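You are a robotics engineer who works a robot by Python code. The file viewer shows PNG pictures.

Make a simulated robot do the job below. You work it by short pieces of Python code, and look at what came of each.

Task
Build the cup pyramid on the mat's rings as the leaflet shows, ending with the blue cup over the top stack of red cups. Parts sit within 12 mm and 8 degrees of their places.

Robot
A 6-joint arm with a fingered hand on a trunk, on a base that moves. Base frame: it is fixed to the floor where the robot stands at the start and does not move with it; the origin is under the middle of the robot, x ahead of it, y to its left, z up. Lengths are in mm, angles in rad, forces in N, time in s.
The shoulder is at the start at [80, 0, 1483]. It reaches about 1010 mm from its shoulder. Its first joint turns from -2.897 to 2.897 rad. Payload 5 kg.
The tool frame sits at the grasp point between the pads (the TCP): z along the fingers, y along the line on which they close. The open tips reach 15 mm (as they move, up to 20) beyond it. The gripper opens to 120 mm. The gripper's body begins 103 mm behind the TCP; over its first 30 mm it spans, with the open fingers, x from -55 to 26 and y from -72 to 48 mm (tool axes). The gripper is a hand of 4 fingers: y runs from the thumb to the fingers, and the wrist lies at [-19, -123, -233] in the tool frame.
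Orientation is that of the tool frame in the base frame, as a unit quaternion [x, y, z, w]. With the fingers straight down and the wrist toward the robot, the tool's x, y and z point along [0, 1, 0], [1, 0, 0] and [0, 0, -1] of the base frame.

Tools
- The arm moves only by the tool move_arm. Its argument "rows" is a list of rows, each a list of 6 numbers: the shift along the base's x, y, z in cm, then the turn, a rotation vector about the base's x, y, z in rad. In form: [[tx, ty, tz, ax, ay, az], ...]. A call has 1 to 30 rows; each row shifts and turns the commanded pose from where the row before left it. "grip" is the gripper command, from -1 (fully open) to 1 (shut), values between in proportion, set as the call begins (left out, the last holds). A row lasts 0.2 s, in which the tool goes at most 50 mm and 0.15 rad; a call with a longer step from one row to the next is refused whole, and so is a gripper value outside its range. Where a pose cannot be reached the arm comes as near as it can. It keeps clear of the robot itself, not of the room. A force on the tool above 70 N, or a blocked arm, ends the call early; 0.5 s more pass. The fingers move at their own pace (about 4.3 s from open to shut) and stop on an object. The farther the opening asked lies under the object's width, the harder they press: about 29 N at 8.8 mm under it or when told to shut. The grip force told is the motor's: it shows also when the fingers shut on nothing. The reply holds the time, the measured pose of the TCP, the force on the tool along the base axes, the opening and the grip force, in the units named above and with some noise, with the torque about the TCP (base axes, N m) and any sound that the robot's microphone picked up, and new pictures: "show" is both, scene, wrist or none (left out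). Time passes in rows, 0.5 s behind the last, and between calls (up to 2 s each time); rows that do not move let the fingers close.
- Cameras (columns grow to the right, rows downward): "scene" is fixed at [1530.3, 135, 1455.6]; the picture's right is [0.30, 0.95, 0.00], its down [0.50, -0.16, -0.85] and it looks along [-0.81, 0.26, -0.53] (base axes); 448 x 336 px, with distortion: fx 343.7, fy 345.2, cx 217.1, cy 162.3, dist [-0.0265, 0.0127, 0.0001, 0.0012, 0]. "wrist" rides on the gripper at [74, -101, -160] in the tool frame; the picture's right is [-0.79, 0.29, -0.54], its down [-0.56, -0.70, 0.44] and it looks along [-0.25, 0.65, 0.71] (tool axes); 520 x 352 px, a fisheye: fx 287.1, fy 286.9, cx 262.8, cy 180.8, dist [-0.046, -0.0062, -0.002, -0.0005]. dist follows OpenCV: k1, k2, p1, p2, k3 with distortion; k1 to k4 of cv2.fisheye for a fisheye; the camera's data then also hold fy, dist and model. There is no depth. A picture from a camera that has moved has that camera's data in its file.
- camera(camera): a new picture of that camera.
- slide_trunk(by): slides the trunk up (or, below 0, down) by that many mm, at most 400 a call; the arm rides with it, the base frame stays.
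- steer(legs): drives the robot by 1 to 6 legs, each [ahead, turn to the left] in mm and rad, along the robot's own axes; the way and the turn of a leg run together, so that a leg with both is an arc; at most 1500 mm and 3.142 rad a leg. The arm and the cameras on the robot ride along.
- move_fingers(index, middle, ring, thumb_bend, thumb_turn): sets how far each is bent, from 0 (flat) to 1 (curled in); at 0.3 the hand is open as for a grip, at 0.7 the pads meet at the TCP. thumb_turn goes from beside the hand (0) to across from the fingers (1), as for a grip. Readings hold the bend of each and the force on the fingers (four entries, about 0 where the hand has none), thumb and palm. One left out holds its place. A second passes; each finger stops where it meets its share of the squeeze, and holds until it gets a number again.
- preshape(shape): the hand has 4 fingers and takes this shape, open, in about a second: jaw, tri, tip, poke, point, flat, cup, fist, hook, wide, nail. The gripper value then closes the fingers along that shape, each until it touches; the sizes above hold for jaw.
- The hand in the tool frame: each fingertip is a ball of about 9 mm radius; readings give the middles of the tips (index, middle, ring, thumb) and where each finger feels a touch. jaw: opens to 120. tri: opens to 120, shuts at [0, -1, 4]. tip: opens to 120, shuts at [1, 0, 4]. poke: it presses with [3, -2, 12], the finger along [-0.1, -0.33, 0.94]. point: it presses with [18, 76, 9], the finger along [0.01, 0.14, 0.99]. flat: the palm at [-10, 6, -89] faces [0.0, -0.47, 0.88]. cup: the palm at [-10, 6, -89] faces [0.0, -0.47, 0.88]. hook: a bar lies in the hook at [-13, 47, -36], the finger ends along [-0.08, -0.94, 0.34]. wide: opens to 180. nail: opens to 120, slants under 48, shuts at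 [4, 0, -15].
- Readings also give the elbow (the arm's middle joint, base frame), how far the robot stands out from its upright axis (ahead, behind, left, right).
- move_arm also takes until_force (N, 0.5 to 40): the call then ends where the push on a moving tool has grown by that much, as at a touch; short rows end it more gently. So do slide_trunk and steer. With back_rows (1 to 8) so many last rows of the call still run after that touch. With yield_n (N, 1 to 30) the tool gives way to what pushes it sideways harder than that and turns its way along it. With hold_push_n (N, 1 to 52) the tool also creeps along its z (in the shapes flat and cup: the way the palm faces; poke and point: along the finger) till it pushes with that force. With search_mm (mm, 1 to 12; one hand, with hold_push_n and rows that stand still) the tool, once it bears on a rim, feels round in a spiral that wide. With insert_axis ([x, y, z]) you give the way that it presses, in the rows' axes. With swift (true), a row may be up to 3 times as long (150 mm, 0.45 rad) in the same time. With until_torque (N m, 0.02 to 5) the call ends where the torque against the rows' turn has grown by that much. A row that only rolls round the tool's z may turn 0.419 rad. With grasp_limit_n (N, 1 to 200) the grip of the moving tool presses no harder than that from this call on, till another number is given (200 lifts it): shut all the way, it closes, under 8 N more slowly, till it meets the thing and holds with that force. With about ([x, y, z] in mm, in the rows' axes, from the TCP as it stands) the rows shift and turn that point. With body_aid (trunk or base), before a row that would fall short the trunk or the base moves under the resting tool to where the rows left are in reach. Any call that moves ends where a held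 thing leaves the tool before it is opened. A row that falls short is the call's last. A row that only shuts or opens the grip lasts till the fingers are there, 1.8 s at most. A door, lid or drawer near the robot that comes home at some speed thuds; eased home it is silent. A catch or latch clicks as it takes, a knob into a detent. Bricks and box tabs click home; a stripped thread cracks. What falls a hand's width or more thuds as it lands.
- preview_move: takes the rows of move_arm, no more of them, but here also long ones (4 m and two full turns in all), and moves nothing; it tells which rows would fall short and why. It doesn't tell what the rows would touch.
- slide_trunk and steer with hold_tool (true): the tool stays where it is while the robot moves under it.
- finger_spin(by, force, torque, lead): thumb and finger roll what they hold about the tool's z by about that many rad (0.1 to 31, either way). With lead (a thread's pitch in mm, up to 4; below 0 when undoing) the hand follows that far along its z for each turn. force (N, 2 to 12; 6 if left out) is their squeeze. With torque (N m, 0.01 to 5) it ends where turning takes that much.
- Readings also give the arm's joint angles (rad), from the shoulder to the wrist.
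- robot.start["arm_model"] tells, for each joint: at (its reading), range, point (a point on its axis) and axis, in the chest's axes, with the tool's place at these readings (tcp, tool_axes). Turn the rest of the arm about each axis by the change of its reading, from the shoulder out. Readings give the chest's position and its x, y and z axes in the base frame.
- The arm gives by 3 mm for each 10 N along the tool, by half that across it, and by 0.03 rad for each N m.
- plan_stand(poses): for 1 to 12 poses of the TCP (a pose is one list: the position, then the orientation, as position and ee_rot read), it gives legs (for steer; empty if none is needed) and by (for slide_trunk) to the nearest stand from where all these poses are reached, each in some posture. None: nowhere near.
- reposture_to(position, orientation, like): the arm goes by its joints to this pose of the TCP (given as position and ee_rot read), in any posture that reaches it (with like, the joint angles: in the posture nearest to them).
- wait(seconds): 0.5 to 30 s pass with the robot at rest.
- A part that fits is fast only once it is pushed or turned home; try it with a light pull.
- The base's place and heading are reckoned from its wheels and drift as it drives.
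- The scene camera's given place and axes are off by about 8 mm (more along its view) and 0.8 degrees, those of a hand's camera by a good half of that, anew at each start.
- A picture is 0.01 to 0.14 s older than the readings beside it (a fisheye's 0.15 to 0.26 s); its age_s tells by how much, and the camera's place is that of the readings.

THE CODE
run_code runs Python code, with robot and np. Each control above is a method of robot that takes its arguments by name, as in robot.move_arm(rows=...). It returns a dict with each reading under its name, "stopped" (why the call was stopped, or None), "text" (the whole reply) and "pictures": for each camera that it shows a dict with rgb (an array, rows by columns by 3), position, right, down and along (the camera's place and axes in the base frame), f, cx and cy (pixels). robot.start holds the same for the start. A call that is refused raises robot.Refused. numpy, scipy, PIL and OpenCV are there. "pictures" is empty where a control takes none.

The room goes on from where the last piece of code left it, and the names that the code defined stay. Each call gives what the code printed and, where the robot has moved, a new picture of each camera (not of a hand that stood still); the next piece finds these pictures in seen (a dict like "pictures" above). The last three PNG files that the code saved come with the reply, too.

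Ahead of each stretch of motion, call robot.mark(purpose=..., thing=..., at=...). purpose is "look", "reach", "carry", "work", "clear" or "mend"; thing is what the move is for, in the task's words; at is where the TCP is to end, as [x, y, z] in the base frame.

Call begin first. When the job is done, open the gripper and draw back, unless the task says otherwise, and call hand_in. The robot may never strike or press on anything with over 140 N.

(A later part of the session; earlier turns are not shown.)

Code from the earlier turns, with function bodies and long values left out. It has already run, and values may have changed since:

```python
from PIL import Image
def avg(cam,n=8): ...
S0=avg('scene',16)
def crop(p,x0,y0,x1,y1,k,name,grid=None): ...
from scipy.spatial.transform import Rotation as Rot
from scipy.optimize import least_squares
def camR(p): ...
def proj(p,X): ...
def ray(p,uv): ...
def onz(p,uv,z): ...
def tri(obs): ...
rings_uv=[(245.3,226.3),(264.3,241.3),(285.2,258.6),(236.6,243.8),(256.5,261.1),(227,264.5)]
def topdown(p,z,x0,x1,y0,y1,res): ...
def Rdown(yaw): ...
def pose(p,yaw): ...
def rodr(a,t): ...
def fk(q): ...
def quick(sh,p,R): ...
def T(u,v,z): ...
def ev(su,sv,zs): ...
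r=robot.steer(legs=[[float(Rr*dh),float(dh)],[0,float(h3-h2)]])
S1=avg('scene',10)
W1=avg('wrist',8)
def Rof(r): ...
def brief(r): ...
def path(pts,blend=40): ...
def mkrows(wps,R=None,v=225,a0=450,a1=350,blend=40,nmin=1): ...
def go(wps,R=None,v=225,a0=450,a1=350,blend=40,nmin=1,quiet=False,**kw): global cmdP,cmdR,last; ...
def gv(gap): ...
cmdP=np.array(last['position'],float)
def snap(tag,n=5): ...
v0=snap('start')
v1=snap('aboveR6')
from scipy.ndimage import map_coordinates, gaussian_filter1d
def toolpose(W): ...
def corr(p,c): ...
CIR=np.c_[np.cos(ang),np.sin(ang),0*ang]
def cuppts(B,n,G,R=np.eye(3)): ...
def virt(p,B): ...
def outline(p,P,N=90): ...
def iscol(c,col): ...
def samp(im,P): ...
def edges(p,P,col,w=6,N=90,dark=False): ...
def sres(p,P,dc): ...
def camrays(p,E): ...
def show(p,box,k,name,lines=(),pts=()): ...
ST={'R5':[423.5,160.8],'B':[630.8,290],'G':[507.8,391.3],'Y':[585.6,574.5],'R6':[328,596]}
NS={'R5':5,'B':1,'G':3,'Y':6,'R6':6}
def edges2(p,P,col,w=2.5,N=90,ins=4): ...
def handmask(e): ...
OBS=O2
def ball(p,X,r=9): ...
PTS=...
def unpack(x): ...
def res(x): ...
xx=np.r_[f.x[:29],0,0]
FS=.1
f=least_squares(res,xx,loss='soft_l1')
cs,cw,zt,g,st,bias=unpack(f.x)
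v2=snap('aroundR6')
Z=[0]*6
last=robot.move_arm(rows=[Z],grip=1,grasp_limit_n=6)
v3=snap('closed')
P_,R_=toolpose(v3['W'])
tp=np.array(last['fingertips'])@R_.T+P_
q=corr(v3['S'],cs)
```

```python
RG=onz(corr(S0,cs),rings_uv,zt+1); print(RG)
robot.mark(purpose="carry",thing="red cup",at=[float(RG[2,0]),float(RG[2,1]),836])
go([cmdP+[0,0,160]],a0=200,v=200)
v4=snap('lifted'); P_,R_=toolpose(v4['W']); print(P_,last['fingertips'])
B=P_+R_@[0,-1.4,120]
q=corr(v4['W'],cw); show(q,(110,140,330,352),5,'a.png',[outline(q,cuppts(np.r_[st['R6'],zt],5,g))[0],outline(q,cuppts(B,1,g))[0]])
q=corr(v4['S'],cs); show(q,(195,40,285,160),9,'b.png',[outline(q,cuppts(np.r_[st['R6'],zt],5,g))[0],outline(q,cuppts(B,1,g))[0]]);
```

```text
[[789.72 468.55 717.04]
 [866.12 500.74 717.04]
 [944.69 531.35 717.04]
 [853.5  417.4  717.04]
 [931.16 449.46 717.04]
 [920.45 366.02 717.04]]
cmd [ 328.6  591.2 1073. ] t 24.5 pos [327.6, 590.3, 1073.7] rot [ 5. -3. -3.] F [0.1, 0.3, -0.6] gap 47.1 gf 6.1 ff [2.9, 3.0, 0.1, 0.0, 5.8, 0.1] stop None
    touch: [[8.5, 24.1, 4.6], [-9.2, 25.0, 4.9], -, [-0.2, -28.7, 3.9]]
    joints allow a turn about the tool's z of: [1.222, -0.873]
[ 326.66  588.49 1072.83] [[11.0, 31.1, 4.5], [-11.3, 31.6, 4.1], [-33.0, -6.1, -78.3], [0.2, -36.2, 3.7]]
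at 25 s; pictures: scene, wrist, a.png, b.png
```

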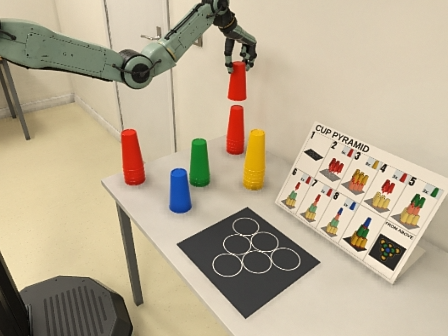

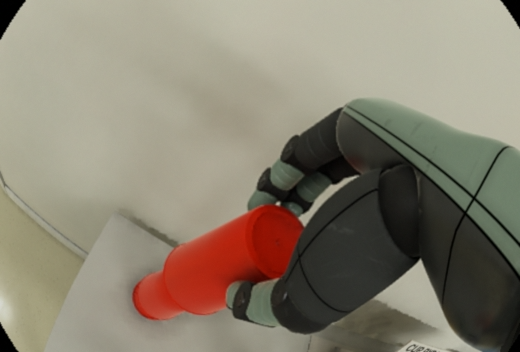

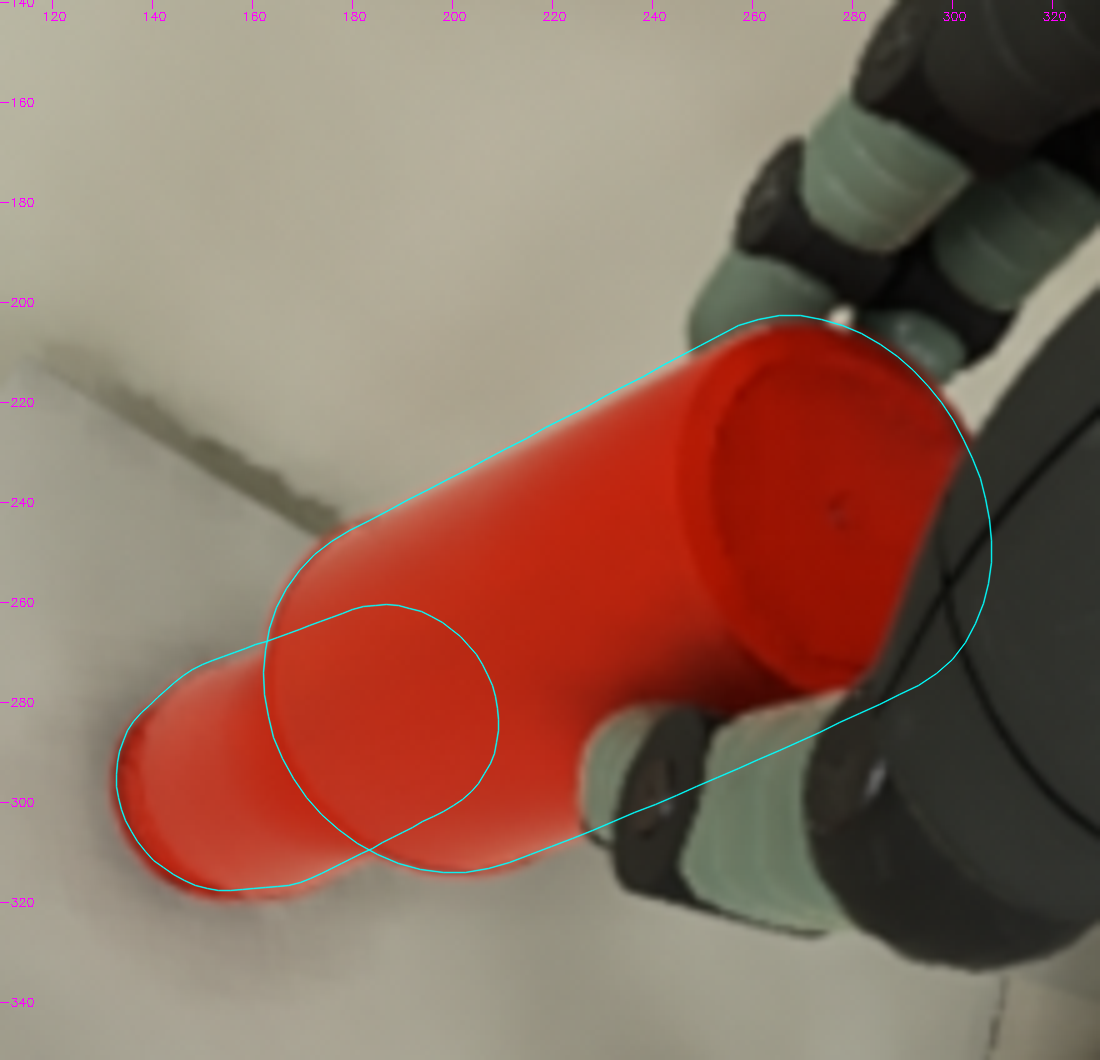

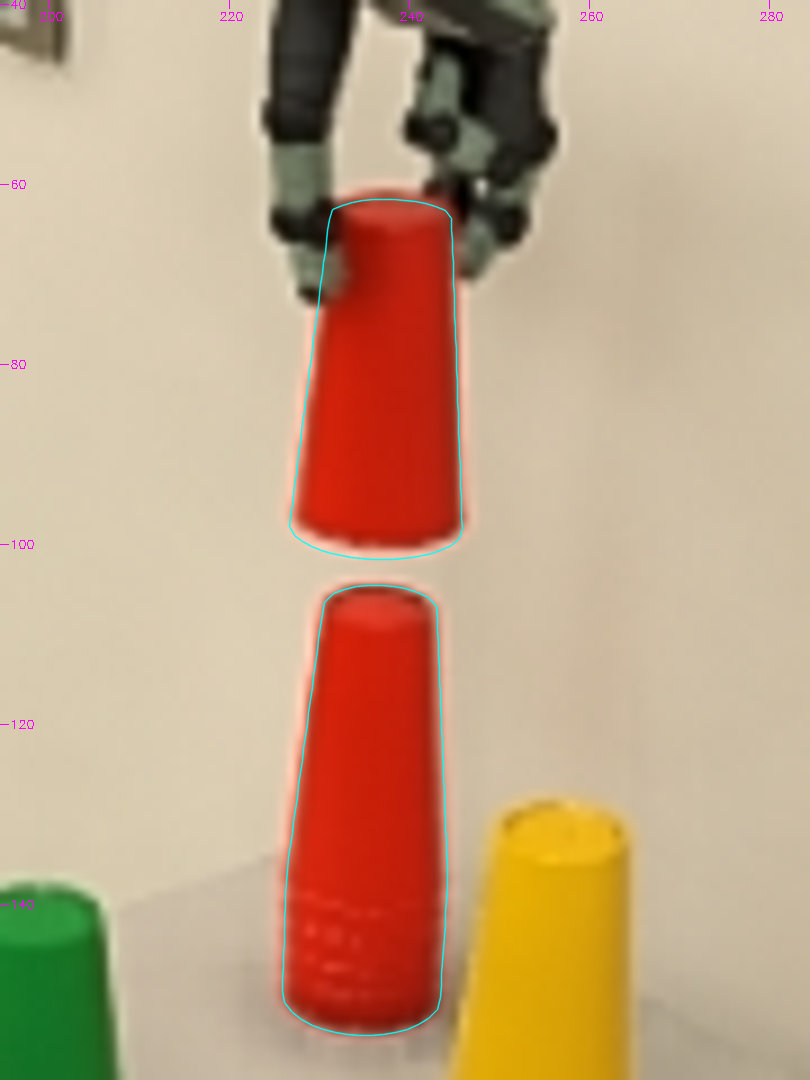

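```python
wp=[[RG[2,0],RG[2,1],1073],[RG[2,0],RG[2,1],875]]
print(robot.preview_move(rows=mkrows(wp+[[RG[2,0],RG[2,1],830]],blend=[(280,120),5]).tolist())['text'])
go(wp,blend=[(280,150)])
v5=snap('hover r2'); P_,R_=toolpose(v5['W']); print(P_,last['fingertips'],last['joint angles'],last['elbow'])
B=P_+R_@[0,-1.4,119]
q=corr(v5['W'],cw); show(q,(0,140,330,352),4,'a.png',[outline(q,cuppts(B,1,g))[0]]+[proj(q,c+CIR*41) for c in RG])
q=corr(v5['S'],cs); show(q,(200,140,330,290),8,'b.png',[outline(q,cuppts(B,1,g))[0]]+[proj(q,c+CIR*41) for c in RG]);
```

```text
every row is in reach
fingertips at the last pose, as now bent (base frame): [[923.0, 555.0, 826.0], [943.0, 564.0, 826.0], [977.0, 536.0, 909.0], [957.0, 496.0, 827.0]]
cmd [944.69 531.35 875.  ] t 29.0 pos [944.4, 529.8, 875.0] rot [ 4. -1. -3.] F [0.9, -0.8, -0.1] gap 45.3 gf 6.3 ff [2.5, 3.4, 0.0, 0.1, 5.7, 0.1] stop None
    touch: [[9.0, 23.7, 5.8], [-9.2, 24.6, 4.8], -, [-0.5, -28.5, 4.6]]
    joints allow a turn about the tool's z of: [2.094, -0.175]
[943.26 529.53 874.73] [[12.2, 30.0, 5.1], [-11.3, 31.6, 4.1], [-33.6, -4.4, -77.8], [0.8, -37.0, 2.9]] [0.782, 0.88, 0.0, 0.852, 0.522, -1.34, -0.956] [817.8, 136.6, 1091.1]
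at 29 s; pictures: scene, wrist, a.png, b.png
```

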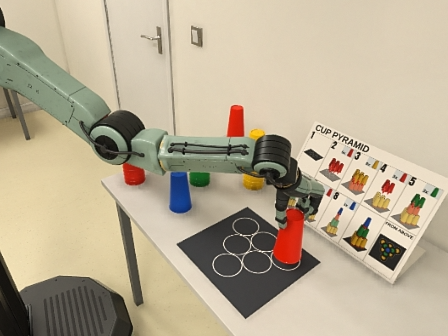

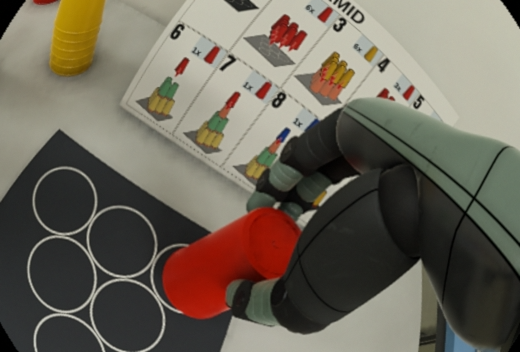

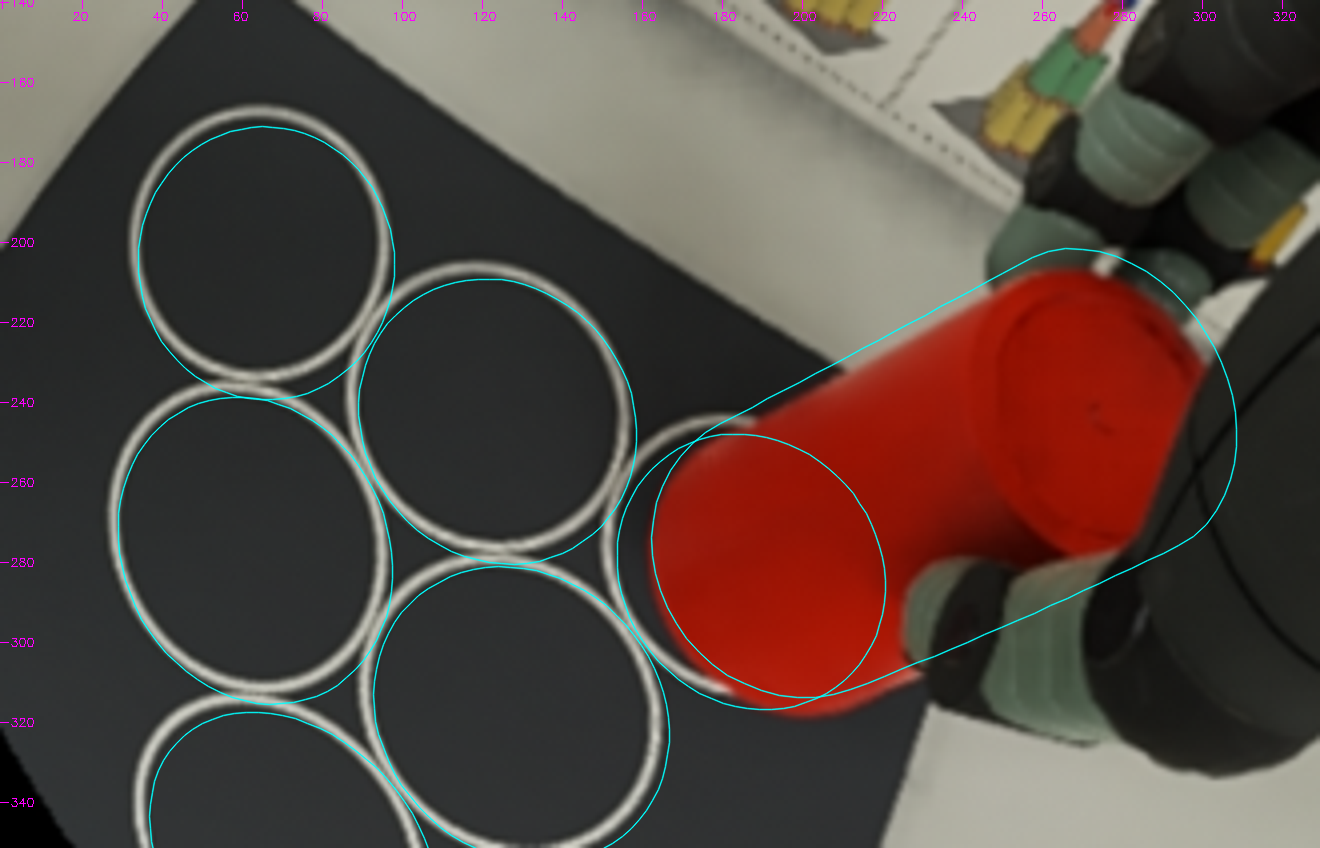

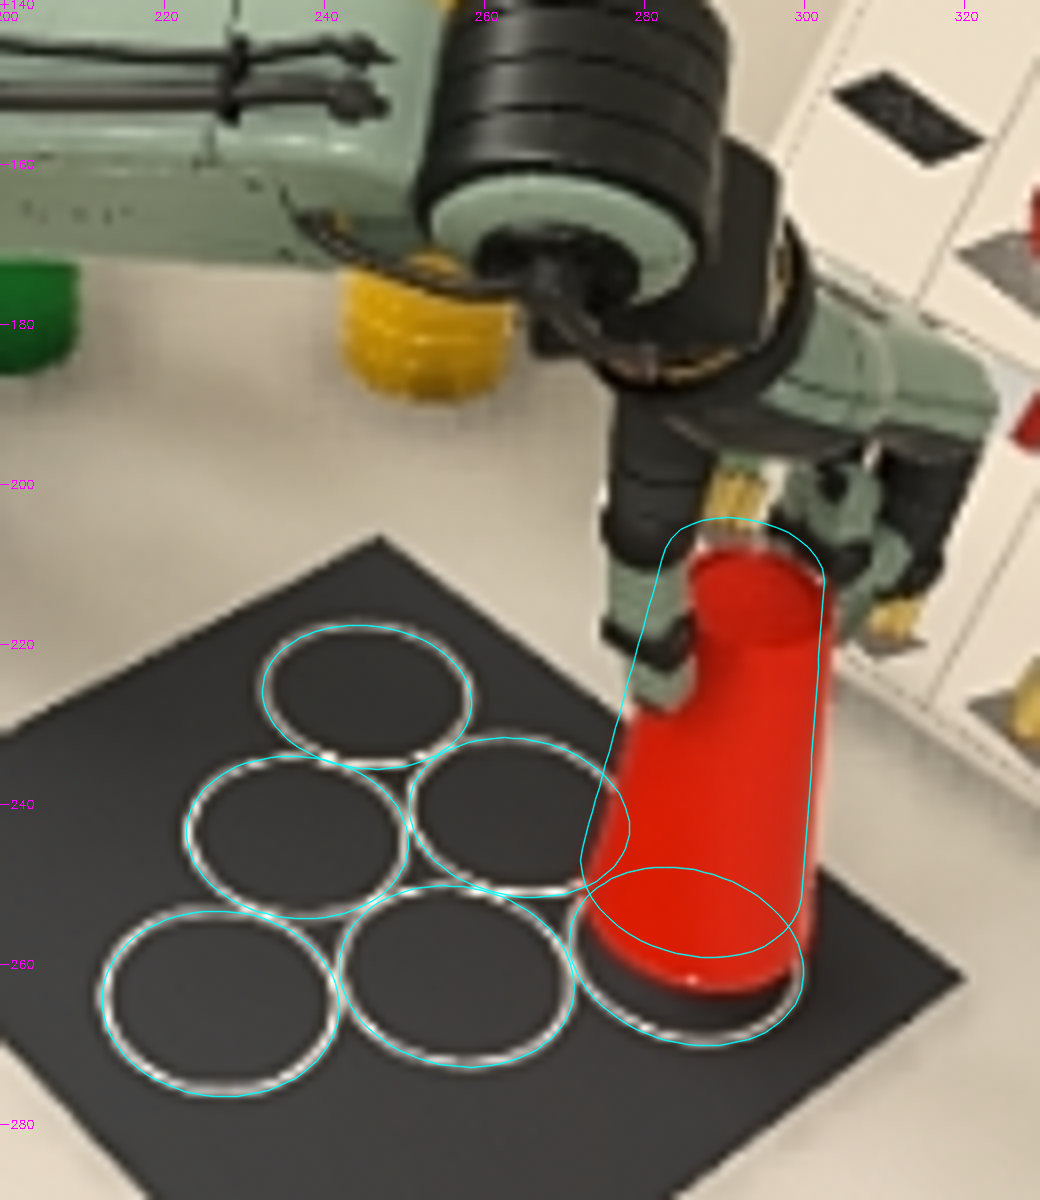

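```python
def ringc(m):
    x,y,th,pt=m[:4]; u=np.array([np.cos(th/1000),np.sin(th/1000)]); v=np.array([-u[1],u[0]]); h=pt*np.sqrt(3)/2
    L=np.array([(-pt,h/3),(0,h/3*2),(pt,h/3),(-pt/2,0),(pt/2,0),(0,0)]); L[:,1]=np.array([2,2,2,-1,-1,-4])*h/3
    return np.array([x,y])+L[:,:1]*u+L[:,1:]*v
def ridge(p,C,rad,z,w):
    out=[]
    for i,c in enumerate(C):
        P=np.r_[c,z]+CIR*rad; uv=proj(p,P); nr=proj(p,P+CIR)-uv; nr/=np.linalg.norm(nr,axis=1)[:,None]
        tg=np.roll(uv,-1,0)-np.roll(uv,1,0); n2=np.c_[tg[:,1],-tg[:,0]]; nr=n2/np.linalg.norm(n2,axis=1)[:,None]
        t=np.arange(-w,w+.01,.25); I=samp(p['rgb'],uv[:,None]+nr[:,None]*t[None,:,None]); Lm=gaussian_filter1d(I.min(2),2,axis=1)
        for k in range(len(P)):
            if min(np.linalg.norm(P[k,:2]-d) for j,d in enumerate(C) if j!=i)<rad+11: continue
            j=np.argmax(Lm[k])
            if j<4 or j>len(t)-5 or Lm[k,j]<85 or max(Lm[k,0],Lm[k,-1])>Lm[k,j]-25 or (I[k,:,0]-I[k,:,2]).max()>45: continue
            a,b,c_=Lm[k,j-1:j+2]; e=uv[k]+nr[k]*(t[j]+.125*(a-c_)/(a-2*b+c_))
            if 3<e[0]<p['rgb'].shape[1]-4 and 3<e[1]<p['rgb'].shape[0]-4: out.append((i,*e))
    return np.array(out)
m0=least_squares(lambda m:(ringc(m)-RG[:,:2]).ravel(),[880,450,380,83]).x; print(m0)
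RS=ridge(corr(S0,cs),ringc(m0),41,zt+1,2.5)
cwv=onz(corr(v5['W'],cw),(122,241),zt+1)[:2]-ringc(m0)[1]; print(cwv)
RW=ridge(corr(v5['W'],cw),ringc(m0)+cwv,41,zt+1,5); print(len(RS),len(RW))
def heldpts(P_,R_,h,g):
    # h: x,y at the fingertips' level, depth of rim below TCP, tilt x, tilt y (mrad)
    Rt=R_@Rot.from_rotvec([h[3]/1000,h[4]/1000,0]).as_matrix(); B=P_+R_@[h[0],h[1],4]+Rt@[0,0,h[2]-4]
    return cuppts(B,1,g,Rt@np.diag([1,-1,-1.])),B
HM=[np.array([[220,352],[221,283],[235,274],[275,272],[297,226],[330,226],[330,352]],np.float32)]
def movecam(W,d):
    P_,_=toolpose(W); dR=Rot.from_rotvec(np.array(d[3:])/1000).as_matrix(); q=dict(W); q['position']=P_+d[:3]+dR@(W['position']-P_); q['right'],q['down'],q['along']=(dR@camR(W)).T; return q
WV=[W1,v0['W'],v1['W'],v2['W'],v4['W'],v5['W']]
CO=[(-1 if k=='S' else [i for i,w in enumerate(WV) if w is p][0],nm,n,E) for p,k,nm,n,E,dc in OBS]
CO.append((3,'R6',6,edges2(corr(v2['W'],cw),cuppts(np.r_[st['R6'],zt],6,g),'R',4,ins=6)))
CO.append((5,'Y',6,edges2(corr(v5['W'],cw),cuppts(np.r_[st['Y'],zt],6,g),'Y',5,ins=5)))
HO=[]
for i,v,h in [(4,v4,[0,-1.4,120,0,0]),(5,v5,[0,-2,126,0,0])]:
    P_,R_=toolpose(v['W']); Pc,_=heldpts(P_,R_,h,g)
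    HO.append((i,edges2(corr(v['W'],cw),Pc,'R',5,ins=6),edges(corr(v['S'],cs),Pc,'R',4),h))
def gr(q,P,E): return sres(q,P,camrays(q,E))
def unp(x):
    nv=len(WV); return dict(cs=x[:7],cw=x[7:14],zt=x[14],g=x[15:19],st={k:x[19+2*i:21+2*i] for i,k in enumerate(ST)},bias=x[29:31],m=x[31:36],dv=x[36:36+6*nv].reshape(-1,6),h=x[36+6*nv:].reshape(-1,5))
def res2(x,parts=False):
    u=unp(x); cs,cw,zt,g=u['cs'],u['cw'],u['zt'],u['g']; Sq=corr(S0,cs); Wm=[movecam(w,d) for w,d in zip(WV,u['dv'])]; Wq=[corr(w,cw) for w in Wm]
    o=[cs/[15,15,15,15,15,15,5],cw/[4,4,8,8,8,8,5],u['bias']/.2,(u['dv']/[.6,.6,.6,2,2,2]).ravel()]
    for i,nm,n,E in CO: o.append((gr(Sq if i<0 else Wq[i],cuppts(np.r_[u['st'][nm],zt],n,g),E)-u['bias'][int(i>=0)])/(.6 if i<0 else 1.2))
    C=ringc(u['m'])
    for q,Rp in ((Sq,RS),(Wq[5],RW)): o.append((np.linalg.norm(onz(q,Rp[:,1:],zt+1)[:,:2]-C[Rp[:,0].astype(int)],axis=1)-u['m'][4])/1.)
    for (i,Ew,Es,h0),h in zip(HO,u['h']):
        Pc,_=heldpts(*toolpose(Wm[i]),h,g); o+=[(gr(Wq[i],Pc,Ew)-u['bias'][1])/1.2,(gr(Sq,Pc,Es)-u['bias'][0])/.8,(h[:2]-h0[:2])/[1,.5]]
    o+=[(proj(corr(p,cs if k=='S' else cw),X)-uv)/sg for p,k,X,uv,sg in PTS]
    return o if parts else np.concatenate(o)
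x2=np.r_[cs,cw,zt,g,np.ravel(list(st.values())),bias,m0,41,np.zeros(6*len(WV)),np.ravel([h[3] for h in HO])]
import time; t0=time.time()
f2=least_squares(res2,x2,loss='soft_l1',max_nfev=15); f2=least_squares(res2,f2.x,loss='cauchy',f_scale=1.5,max_nfev=10); u=unp(f2.x); sg=unp(np.sqrt(np.diag(np.linalg.inv(f2.jac.T@f2.jac))))
for k in u: print(k,u[k],'+-',sg[k] if k!='dv' else '')
print(time.time()-t0,[(len(a),round(float(np.median(abs(a))),2)) for a in res2(f2.x,True)][:26]); print(ringc(u['m']))
```

```text
[884.27 455.59 381.67  83.47]
[-3.99  0.56]
215 125
cs [ 11.66  -1.54   7.11  -0.72 -10.84 -25.21   0.79] +- [2.1  1.84 5.11 1.55 1.7  1.31 4.  ]
cw [ 0.94  0.28 12.31  9.89  1.12  4.17  0.2 ] +- [0.73 0.68 1.43 2.05 2.38 1.73 2.94]
zt 719.5024558363665 +- 1.1211839247971562
g [136.3   25.6   38.48  15.39] +- [0.83 0.39 0.53 0.16]
st {'R5': array([439.37, 160.35]), 'B': array([634.61, 293.65]), 'G': array([511.44, 389.85]), 'Y': array([580.6 , 574.47]), 'R6': array([329.64, 590.33])} +- {'R5': array([1.65, 1.08]), 'B': array([1.16, 0.85]), 'G': array([0.77, 0.71]), 'Y': array([0.66, 0.6 ]), 'R6': array([0.74, 0.67])}
bias [-0.37 -0.71] +- [0.13 0.36]
m [879.47 456.69 382.09  82.33  39.71] +- [0.84 0.79 1.87 0.25 0.14]
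dv [[-0.37 -0.22  0.04  0.4   0.13  0.37]
 [ 0.01 -0.06 -0.34  0.26 -0.28 -0.54]
 [ 1.86 -0.16  0.04 -0.43 -0.97  0.01]
 [ 0.08  0.23  0.24 -0.3  -0.14 -0.  ]
 [-0.04  1.    0.67  0.37 -0.03  0.01]
 [ 0.1   0.12 -0.65 -0.02  2.27  0.28]] +- 
h [[ -1.76  -1.74 117.28  -1.75  17.42]
 [ -2.1   -1.59 122.55  25.39   2.57]] +- [[0.71 0.6  1.17 7.06 5.54]
 [0.65 0.62 1.2  6.6  4.91]]
27.316460609436035 [(7, 0.47), (7, 0.23), (2, 2.7), (36, 0.17), (87, 0.29), (90, 0.22), (86, 0.19), (89, 0.32), (89, 0.15), (90, 0.22), (90, 0.25), (52, 0.42), (90, 0.25), (90, 0.26), (52, 0.46), (78, 0.22), (62, 0.24), (43, 0.43), (215, 0.24), (125, 0.06), (49, 0.28), (83, 0.21), (2, 1.22), (56, 0.28), (66, 0.27), (2, 1.46)]
[[785.35 470.1 ]
 [861.74 500.8 ]
 [938.14 531.5 ]
 [850.13 419.29]
 [926.53 449.98]
 [914.91 368.47]]
at 29 s; pictures: none, as the robot has not moved
```

```python
cs,cw,zt,g,st,bias=[u[k] for k in ('cs','cw','zt','g','st','bias')]; RC=ringc(u['m'])
_,B=heldpts(*toolpose(movecam(v5['W'],u['dv'][5])),u['h'][1],g); off=B-cmdP; print(B,off)
tgt=np.r_[RC[2],zt+1]-off
go([tgt+[0,0,16],tgt+[0,0,7]],blend=8,v=120)
go([tgt+[0,0,-4]],v=18,until_force=2.5)
v6=snap('down r2'); P_,R_=toolpose(v6['W']); print(P_,last['fingertips'])
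q=corr(v6['W'],cw); show(q,(100,180,330,352),5,'a.png',[outline(q,cuppts(np.r_[RC[2],zt+1],1,g))[0]]+[proj(q,np.r_[c,zt+1]+CIR*39.7) for c in RC])
q=corr(v6['S'],cs); show(q,(200,180,330,290),8,'b.png',[outline(q,cuppts(np.r_[RC[2],zt+1],1,g))[0]]);
```

```text
[946.48 526.03 751.57] [   1.78   -5.32 -123.43]
cmd [936.35 536.81 850.93] t 30.0 pos [937.2, 535.6, 850.7] rot [ 2. -2. -3.] F [0.0, -0.6, -0.8] gap 45.3 gf 6.3 ff [2.5, 3.4, 0.1, 0.0, 5.7, 0.1] stop None
    touch: [[8.8, 23.0, 5.9], [-9.4, 24.2, 4.8], -, [-1.0, -28.0, 4.7]]
    joints allow a turn about the tool's z of: [2.094, -0.175]
cmd [935.6 535.4 844.4] t 31.4 pos [935.6, 535.4, 844.4] rot [ 4. -1. -3.] F [0.5, -0.6, 0.6] gap 46.2 gf 6.3 ff [2.5, 3.0, 0.1, 0.0, 5.3, 0.0] stop stopped in row 4: the force on the tool changed by as much as was asked; the commanded pose now lies on the row's line, as far along as the tool got
    touch: [[9.4, 22.9, 6.5], [-8.5, 24.9, 4.8], -, [0.1, -27.8, 4.2]]
    joints allow a turn about the tool's z of: [2.094, -0.175]
    stopped in row 4: the force on the tool changed by as much as was asked; the commanded pose now lies on the row's line, as far along as the tool got
[935.27 535.66 843.36] [[12.2, 30.0, 5.1], [-11.3, 31.6, 4.1], [-33.6, -4.4, -77.8], [0.8, -37.0, 2.9]]
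at 31 s; pictures: scene, wrist, a.png, b.png
```

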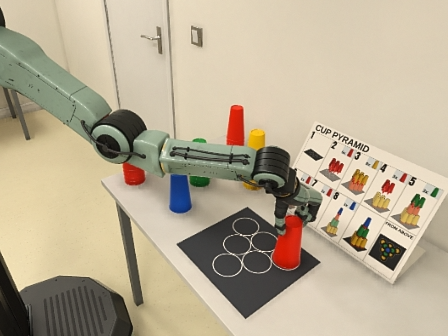

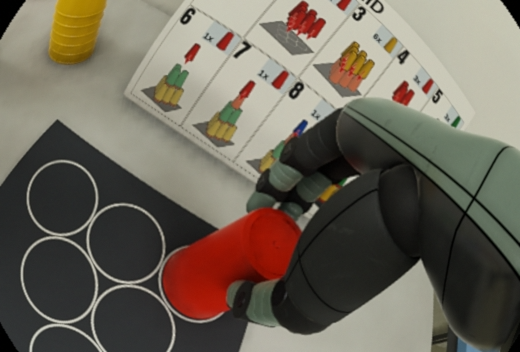

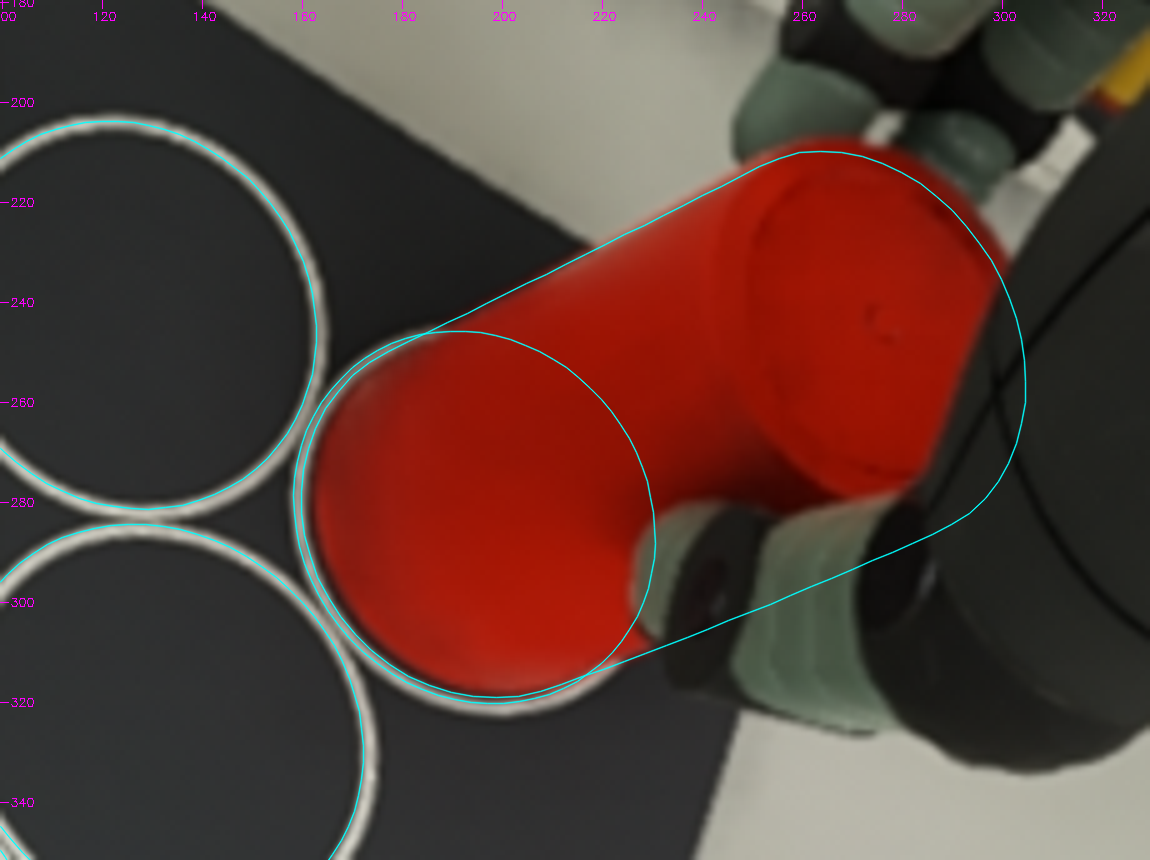

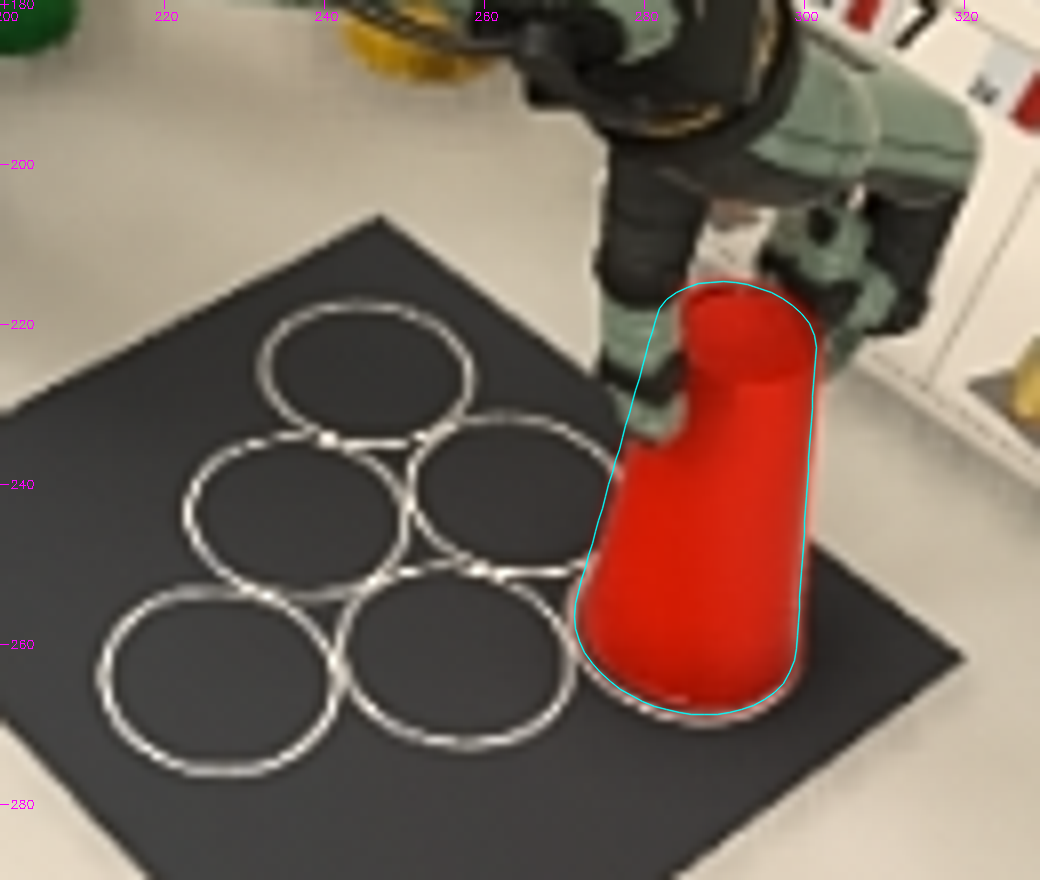

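```python
H,PIT=136.3,15.3; ZM=zt+1.2; DEP=21; OPEN=74
NS={'R5':5,'B':1,'G':3,'Y':6,'R6':5}
NAME={'R':'red cup','Y':'yellow cup','G':'green cup','B':'blue cup'}
def fl(p): return [round(float(a),1) for a in p]
def release(col):
    global last
    robot.mark(purpose="clear",thing=NAME[col],at=fl(cmdP))
    last=robot.move_arm(rows=[Z],grip=gv(OPEN)); print('open t',last['time'],'gap',last['finger_gap'],last['finger forces'],last['stopped'],[l for l in last['text'].split('\n') if 'sound' in l or 'hear' in l])
    assert last['finger_gap']>OPEN-8
def gpos(k): return np.r_[st[k]+[0,1.5],zt+H+PIT*(NS[k]-1)-DEP]
def reach(k,zc,R=None):
    gp=gpos(k); robot.mark(purpose="reach",thing=NAME[k[0]],at=fl(gp))
    zc=max(zc,gp[2]+75,cmdP[2]+75)
    r=go([np.r_[cmdP[:2],zc],np.r_[gp[:2],zc],gp],R,blend=[(zc-cmdP[2]-38,110),(110,zc-gp[2]-45)],v=240,a0=450,a1=250)
    assert not r['stopped']
def overlay(v,items,wbox=(60,140,330,352),sbox=(110,60,330,290),extra=()):
    q=corr(v['W'],cw); A=show(q,wbox,4,'a.png',[outline(q,P)[0] for P in items if ((P.mean(0)-q['position'])@q['along'])>30]+[proj(q,e) for e in extra])
    q=corr(v['S'],cs); B=show(q,sbox,5,'b.png',[outline(q,P)[0] for P in items]+[proj(q,e) for e in extra])
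def stack(k): return cuppts(np.r_[st[k],zt],NS[k],g)
release('R'); reach('R6',985)
v=snap('around'); overlay(v,[stack('R6'),cuppts(np.r_[RC[2],ZM],1,g)])
```

```text
open t 32.9 gap 74.1 [0.0, 0.0, 0.0, 0.0, 0.0, 0.0] None []
cmd [329.64 591.83 896.  ] t 37.4 pos [329.6, 592.6, 894.5] rot [ 2. -2. -3.] F [0.3, -0.2, 0.5] gap 74.3 gf 0.1 ff [0.1, 0.1, 0.0, 0.0, 0.0, 0.1] stop None
    joints allow a turn about the tool's z of: [0.873, -0.698]
at 37 s; pictures: scene, wrist, a.png, b.png
```

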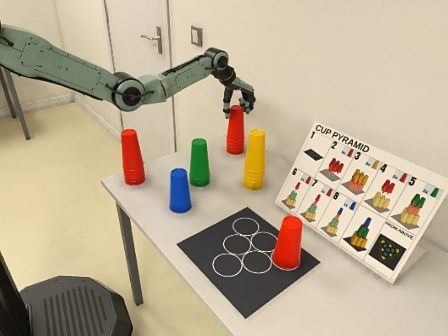

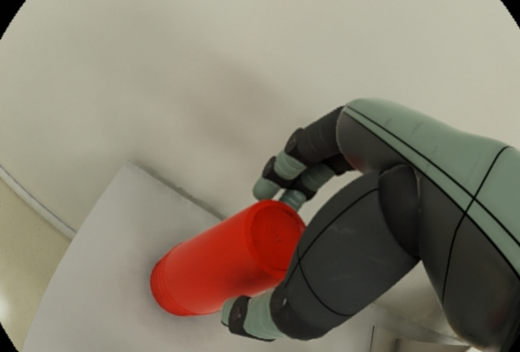

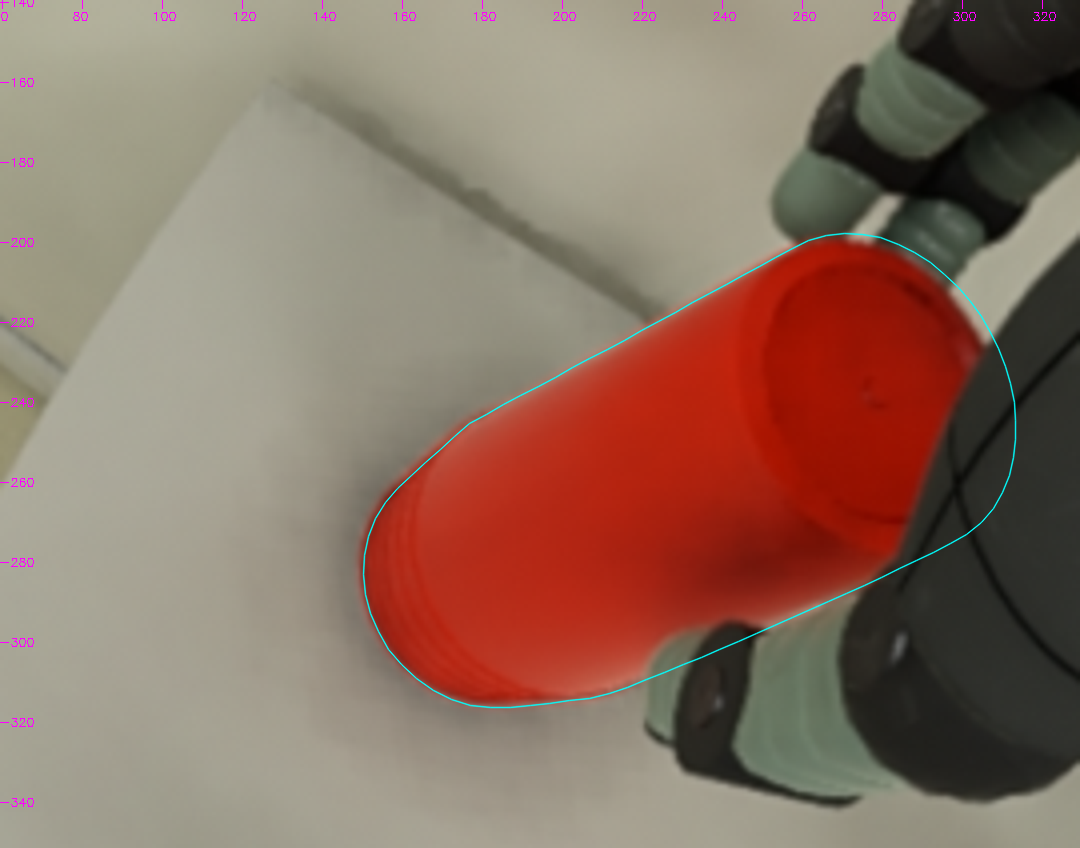

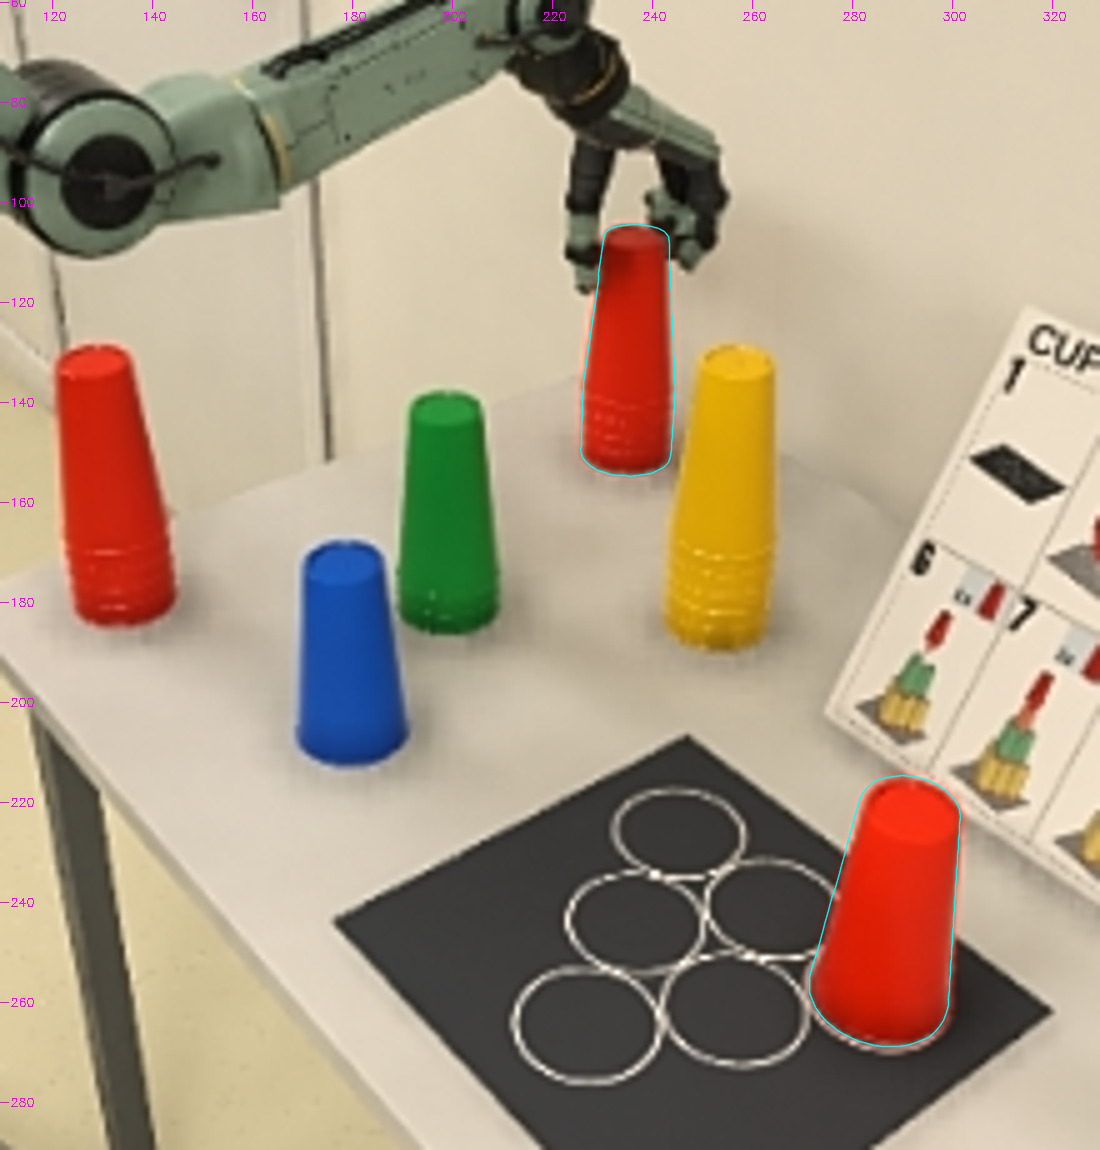

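```python
def sync(v=None,k=.5):
    global cmdP
    m=np.array(last['position'],float)
    if v is not None: m=(m+toolpose(v['W'])[0])/2
    cmdP=cmdP+k*(m-cmdP)
sync(v,1); print(cmdP)
def gpos(k): return np.r_[st[k]+[-.6,.8],zt+H+PIT*(NS[k]-1)-DEP]
PL={('a',2):dict(B=np.r_[RC[2],ZM],n=1,col='R')}
def obstacles(): return {**{k:(np.r_[st[k],zt],NS[k]) for k in NS if NS[k]>0},**{k:(p['B'],p['n']) for k,p in PL.items()}}
def clearance(P,skip=(),cup=True):
    out={}
    for k,(B,n) in obstacles().items():
        top=B[2]+H+PIT*(n-1); d=np.linalg.norm(P[:,:2]-B[:2],axis=1); zb=P[:,2]-(122 if cup else 16); rr=38.5 if cup else 62
        ro=np.clip(25.5+(top-zb)*.096,25.5,38.5); c=np.where(zb>top,np.hypot(np.maximum(d-ro-rr,0),zb-top),d-ro-rr)
        if k in skip:
            ci=np.where(zb>top,np.hypot(np.maximum(36-25.5-d,0),zb-top),np.where(d<2,99,36-ro-d)); c=np.where(d<40,ci,c)
        if c.min()<45: out[k]=round(float(c.min()),1)
    return out
def dense(rows): 
    P=cmdP+np.r_[np.zeros((1,3)),np.cumsum(rows[:,:3]*10,0)]; t=np.linspace(0,len(P)-1,600); return np.stack([np.interp(t,np.arange(len(P)),P[:,i]) for i in range(3)],1)
def grasp(k,F=4):
    global last
    last=robot.move_arm(rows=[Z],grip=1,grasp_limit_n=F)
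    if min(last['finger forces'][0]+last['finger forces'][1],last['finger forces'][4])<F*.5: print('again',last['finger_gap']); last=robot.move_arm(rows=[Z]*3)
    print('grip t',last['time'],'gap',last['finger_gap'],last['finger forces'],last['fingertips'],last['stopped'])
    assert 43<last['finger_gap']<56 and last['finger forces'][4]>F*.5
    NS[k]-=1
def carry(k,B,zc,hover,key=None,R=None,dry=False):
    robot.mark(purpose="carry",thing=NAME[k[0]],at=fl(B+[0,0,118]))
    e=B+[-.8,2,119+hover]; z1=cmdP[2]+112; zc=max(zc,z1+50)
    wp=[np.r_[cmdP[:2],zc],np.r_[e[:2],zc],e]; zv=max(e[2],B[2]+119+135)
    bl=[(zc-z1,60),(min(200,1.5*(zc-zv)),zc-zv)]
    kw=dict(blend=bl,v=240,a0=250,a1=250)
    rows=mkrows(wp,R,**kw); c=clearance(dense(rows),skip=(k,key)); pv=robot.preview_move(rows=rows.tolist())['text'].split('\n')[0]; print(len(rows),c,pv)
    assert pv.startswith('every row') and all(x>4 for x in c.values())
    if dry: return
    r=go(wp,R,quiet=True,**kw); print('hover t',r['time'],r['position'],'gap',r['finger_gap'],r['finger forces']); assert not r['stopped']
def held(v,col,draw=True):
    P_,R_=toolpose(v['W']); qw=corr(v['W'],cw); qs=corr(v['S'],cs); ft=np.array(v['r']['fingertips'])
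    y0=((ft[0,1]+ft[1,1])/2+ft[3,1])/2+1; h0=np.array([-1,y0+.7,118,0,0]); h=h0.copy()
    for w in (6,3,2):
        Pc,_=heldpts(P_,R_,h,g); Ew=edges2(qw,Pc,col,w,N=120,ins=6); Es=edges2(qs,Pc,col,min(w,3),ins=3)
        def rs(h):
            Pc,_=heldpts(P_,R_,h,g)
            return np.r_[(gr(qw,Pc,Ew)-bias[1])/1. if len(Ew) else [],(gr(qs,Pc,Es)-bias[0])/.6 if len(Es) else [],(h-h0)/[1.5,1,5,30,30]]
        f=least_squares(rs,h,loss='cauchy',f_scale=1.2); h=f.x
    Pc,B=heldpts(P_,R_,h,g); print('held',h,'B',B,len(Ew),len(Es),'med',np.median(abs(f.fun)).round(2))
    if draw:
        a=show(qw,(110,170,330,352),4,'a.png',[outline(qw,Pc)[0]],[Ew]); c=proj(qs,Pc.mean(0)).astype(int); y0=max(0,c[1]-52)
        b=show(qs,(c[0]-45,y0,c[0]+45,y0+104),7,'a.png',[outline(qs,Pc)[0]],[Es]); Image.fromarray(np.hstack([a,b])).save('a.png')
    return h,B
grasp('R6'); Bt=np.r_[RC[1],ZM]; carry('R6',Bt,1080,30)
v=snap('hover'); sync(v); h,B=held(v,'R'); print(B-Bt)
```

```text
[329.62 591.75 894.63]
grip t 39.3 gap 48.7 [1.9, 2.4, 0.0, 0.1, 3.8, 0.0] [[11.1, 32.1, 4.8], [-11.7, 31.2, 5.7], [-31.9, -7.2, -70.3], [0.0, -37.0, 2.5]] None
23 {'Y': 25.7, 'R6': 8.1, ('a', 2): 7.9} every row is in reach
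hover t 44.5 [862.3, 503.5, 870.0] gap 47.9 [1.8, 2.4, 0.0, 0.0, 4.1, 0.1]
held [  0.36  -2.38 115.1   -2.64  14.78] B [859.76 499.59 755.29] 76 70 med 0.3
[-1.99 -1.21 34.58]
at 45 s; pictures: scene, wrist, a.png
```

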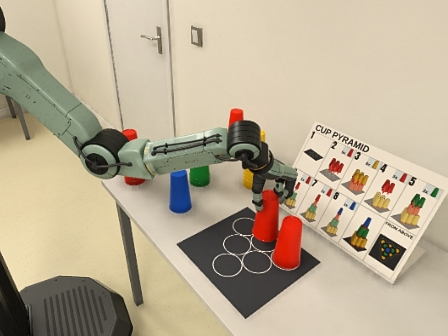

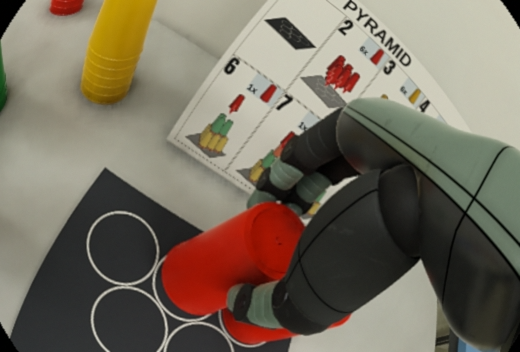

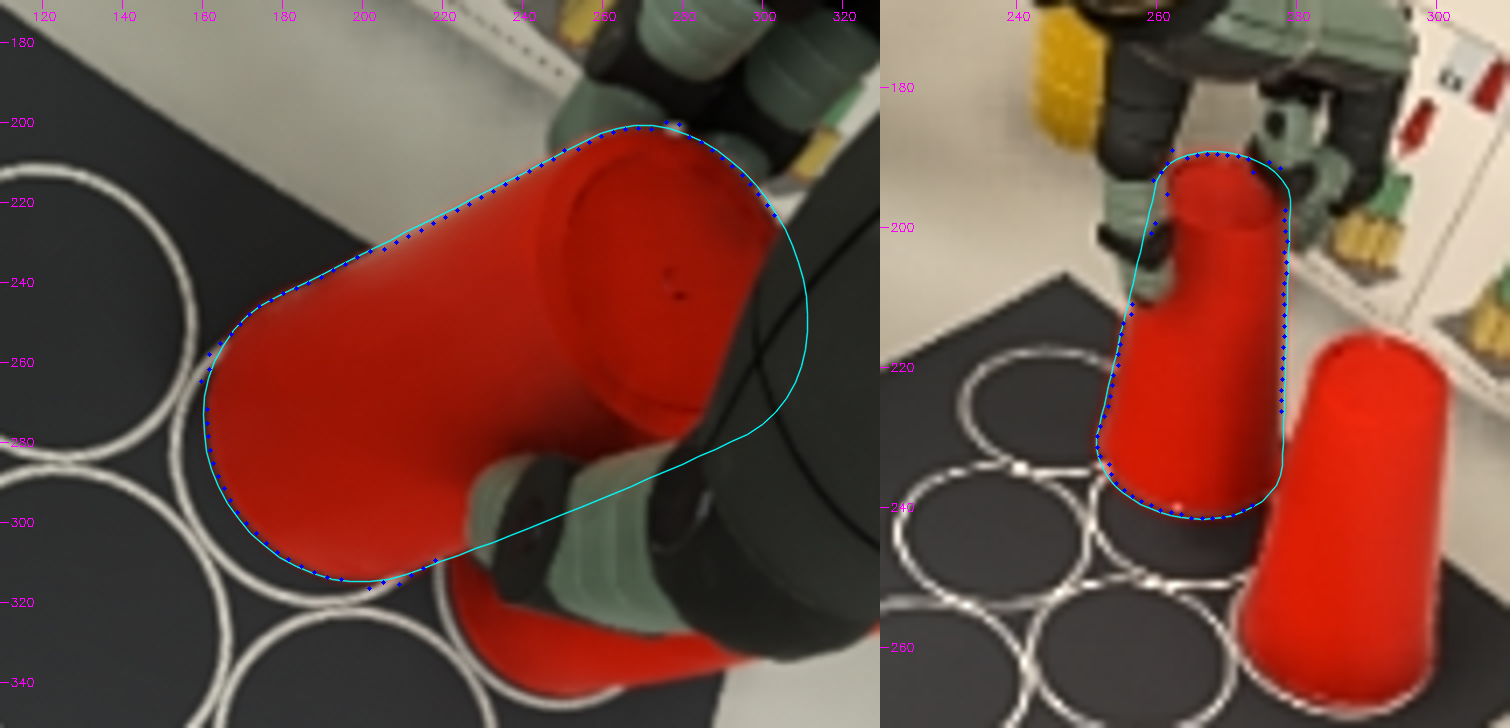

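```python
def setdown(B,Bt,over=3,F=2.5):
    global cmdP
    d=Bt-B; tgt=cmdP+d; z0=cmdP[2]
    rows=mkrows([np.r_[tgt[:2],cmdP[2]+d[2]*.5],tgt-[0,0,over]],v=24,blend=5)
    global last
    last=robot.move_arm(rows=rows.tolist(),until_force=F)
    cmdP=np.r_[tgt[:2],last['position'][2]]; e=cmdP[2]-tgt[2]
    print('down t',last['time'],last['position'],'dz',round(e,1),'F',last['contact_force'],'touch' if last['stopped'] and 'as much as was asked' in last['stopped'] else last['stopped'])
    return e
def fitstand(v,B,n,col,cams='SW',free_z=False,w0=3):
    qs=[(corr(v['S'],cs),0,.6,3)]*('S' in cams)+[(corr(v['W'],cw),1,1.2,6)]*('W' in cams); x=np.zeros(3)
    for w in (w0,2):
        Es=[edges2(q,cuppts(B+x,n,g),col,w+2*i,ins=ins) for q,i,sg,ins in qs]
        f=least_squares(lambda x:np.concatenate([(gr(q,cuppts(B+x,n,g),E)-bias[i])/sg for (q,i,sg,ins),E in zip(qs,Es) if len(E)]+[x/[5,5,5 if free_z else .05]]),x,loss='cauchy'); x=f.x
    return x,[len(E) for E in Es]
e=setdown(B,Bt); assert abs(e)<4
release('R'); PL[('a',1)]=dict(B=Bt,n=1,col='R')
reach('R6',985); v=snap('around',4); sync(v)
print('stack',fitstand(v,np.r_[st['R6'],zt],NS['R6'],'R',free_z=True),cmdP-gpos('R6'))
for k,p in PL.items(): print(k,fitstand(v,p['B'],p['n'],p['col'],'S'))
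grasp('R6'); Bt=np.r_[RC[0],ZM]; carry('R6',Bt,1080,22)
v=snap('hover'); sync(v); h,B=held(v,'R'); print(B-Bt)
```

```text
down t 47.1 [862.8, 504.0, 835.8] dz 0.4 F [-0.5, 0.9, 0.8] touch
open t 48.5 gap 73.5 [0.0, 0.1, 0.0, 0.0, 0.1, 0.1] None []
cmd [329.04 591.13 880.7 ] t 52.6 pos [328.8, 592.0, 880.2] rot [ 2. -2. -3.] F [-0.4, 0.1, 0.0] gap 73.6 gf 0.1 ff [0.1, 0.0, 0.1, 0.0, 0.0, 0.0] stop None
    joints allow a turn about the tool's z of: [0.873, -0.698]
stack (array([ 0.29, -1.18, -0.44]), [86, 50]) [-0.15  0.14 -0.28]
('a', 2) (array([ 5.84, -1.39,  0.  ]), [73])
('a', 1) (array([ 0.19, -0.38,  0.  ]), [73])
grip t 54.5 gap 49.0 [1.4, 2.2, 0.0, 0.1, 4.0, 0.0] [[12.1, 31.7, 4.2], [-10.6, 32.1, 4.8], [-33.4, -7.7, -71.8], [-0.3, -37.1, 4.0]] None
22 {'Y': 25.6, 'R6': 9.8, ('a', 1): 7.1} every row is in reach
hover t 59.4 [784.9, 472.6, 861.3] gap 48.2 [1.4, 2.9, 0.1, 0.1, 3.9, 0.0]
held [  0.52  -2.1  115.05  50.58  31.25] B [784.67 464.25 746.68] 76 59 med 0.62
[-0.68 -5.85 25.98]
at 59 s; pictures: scene, wrist, a.png
```

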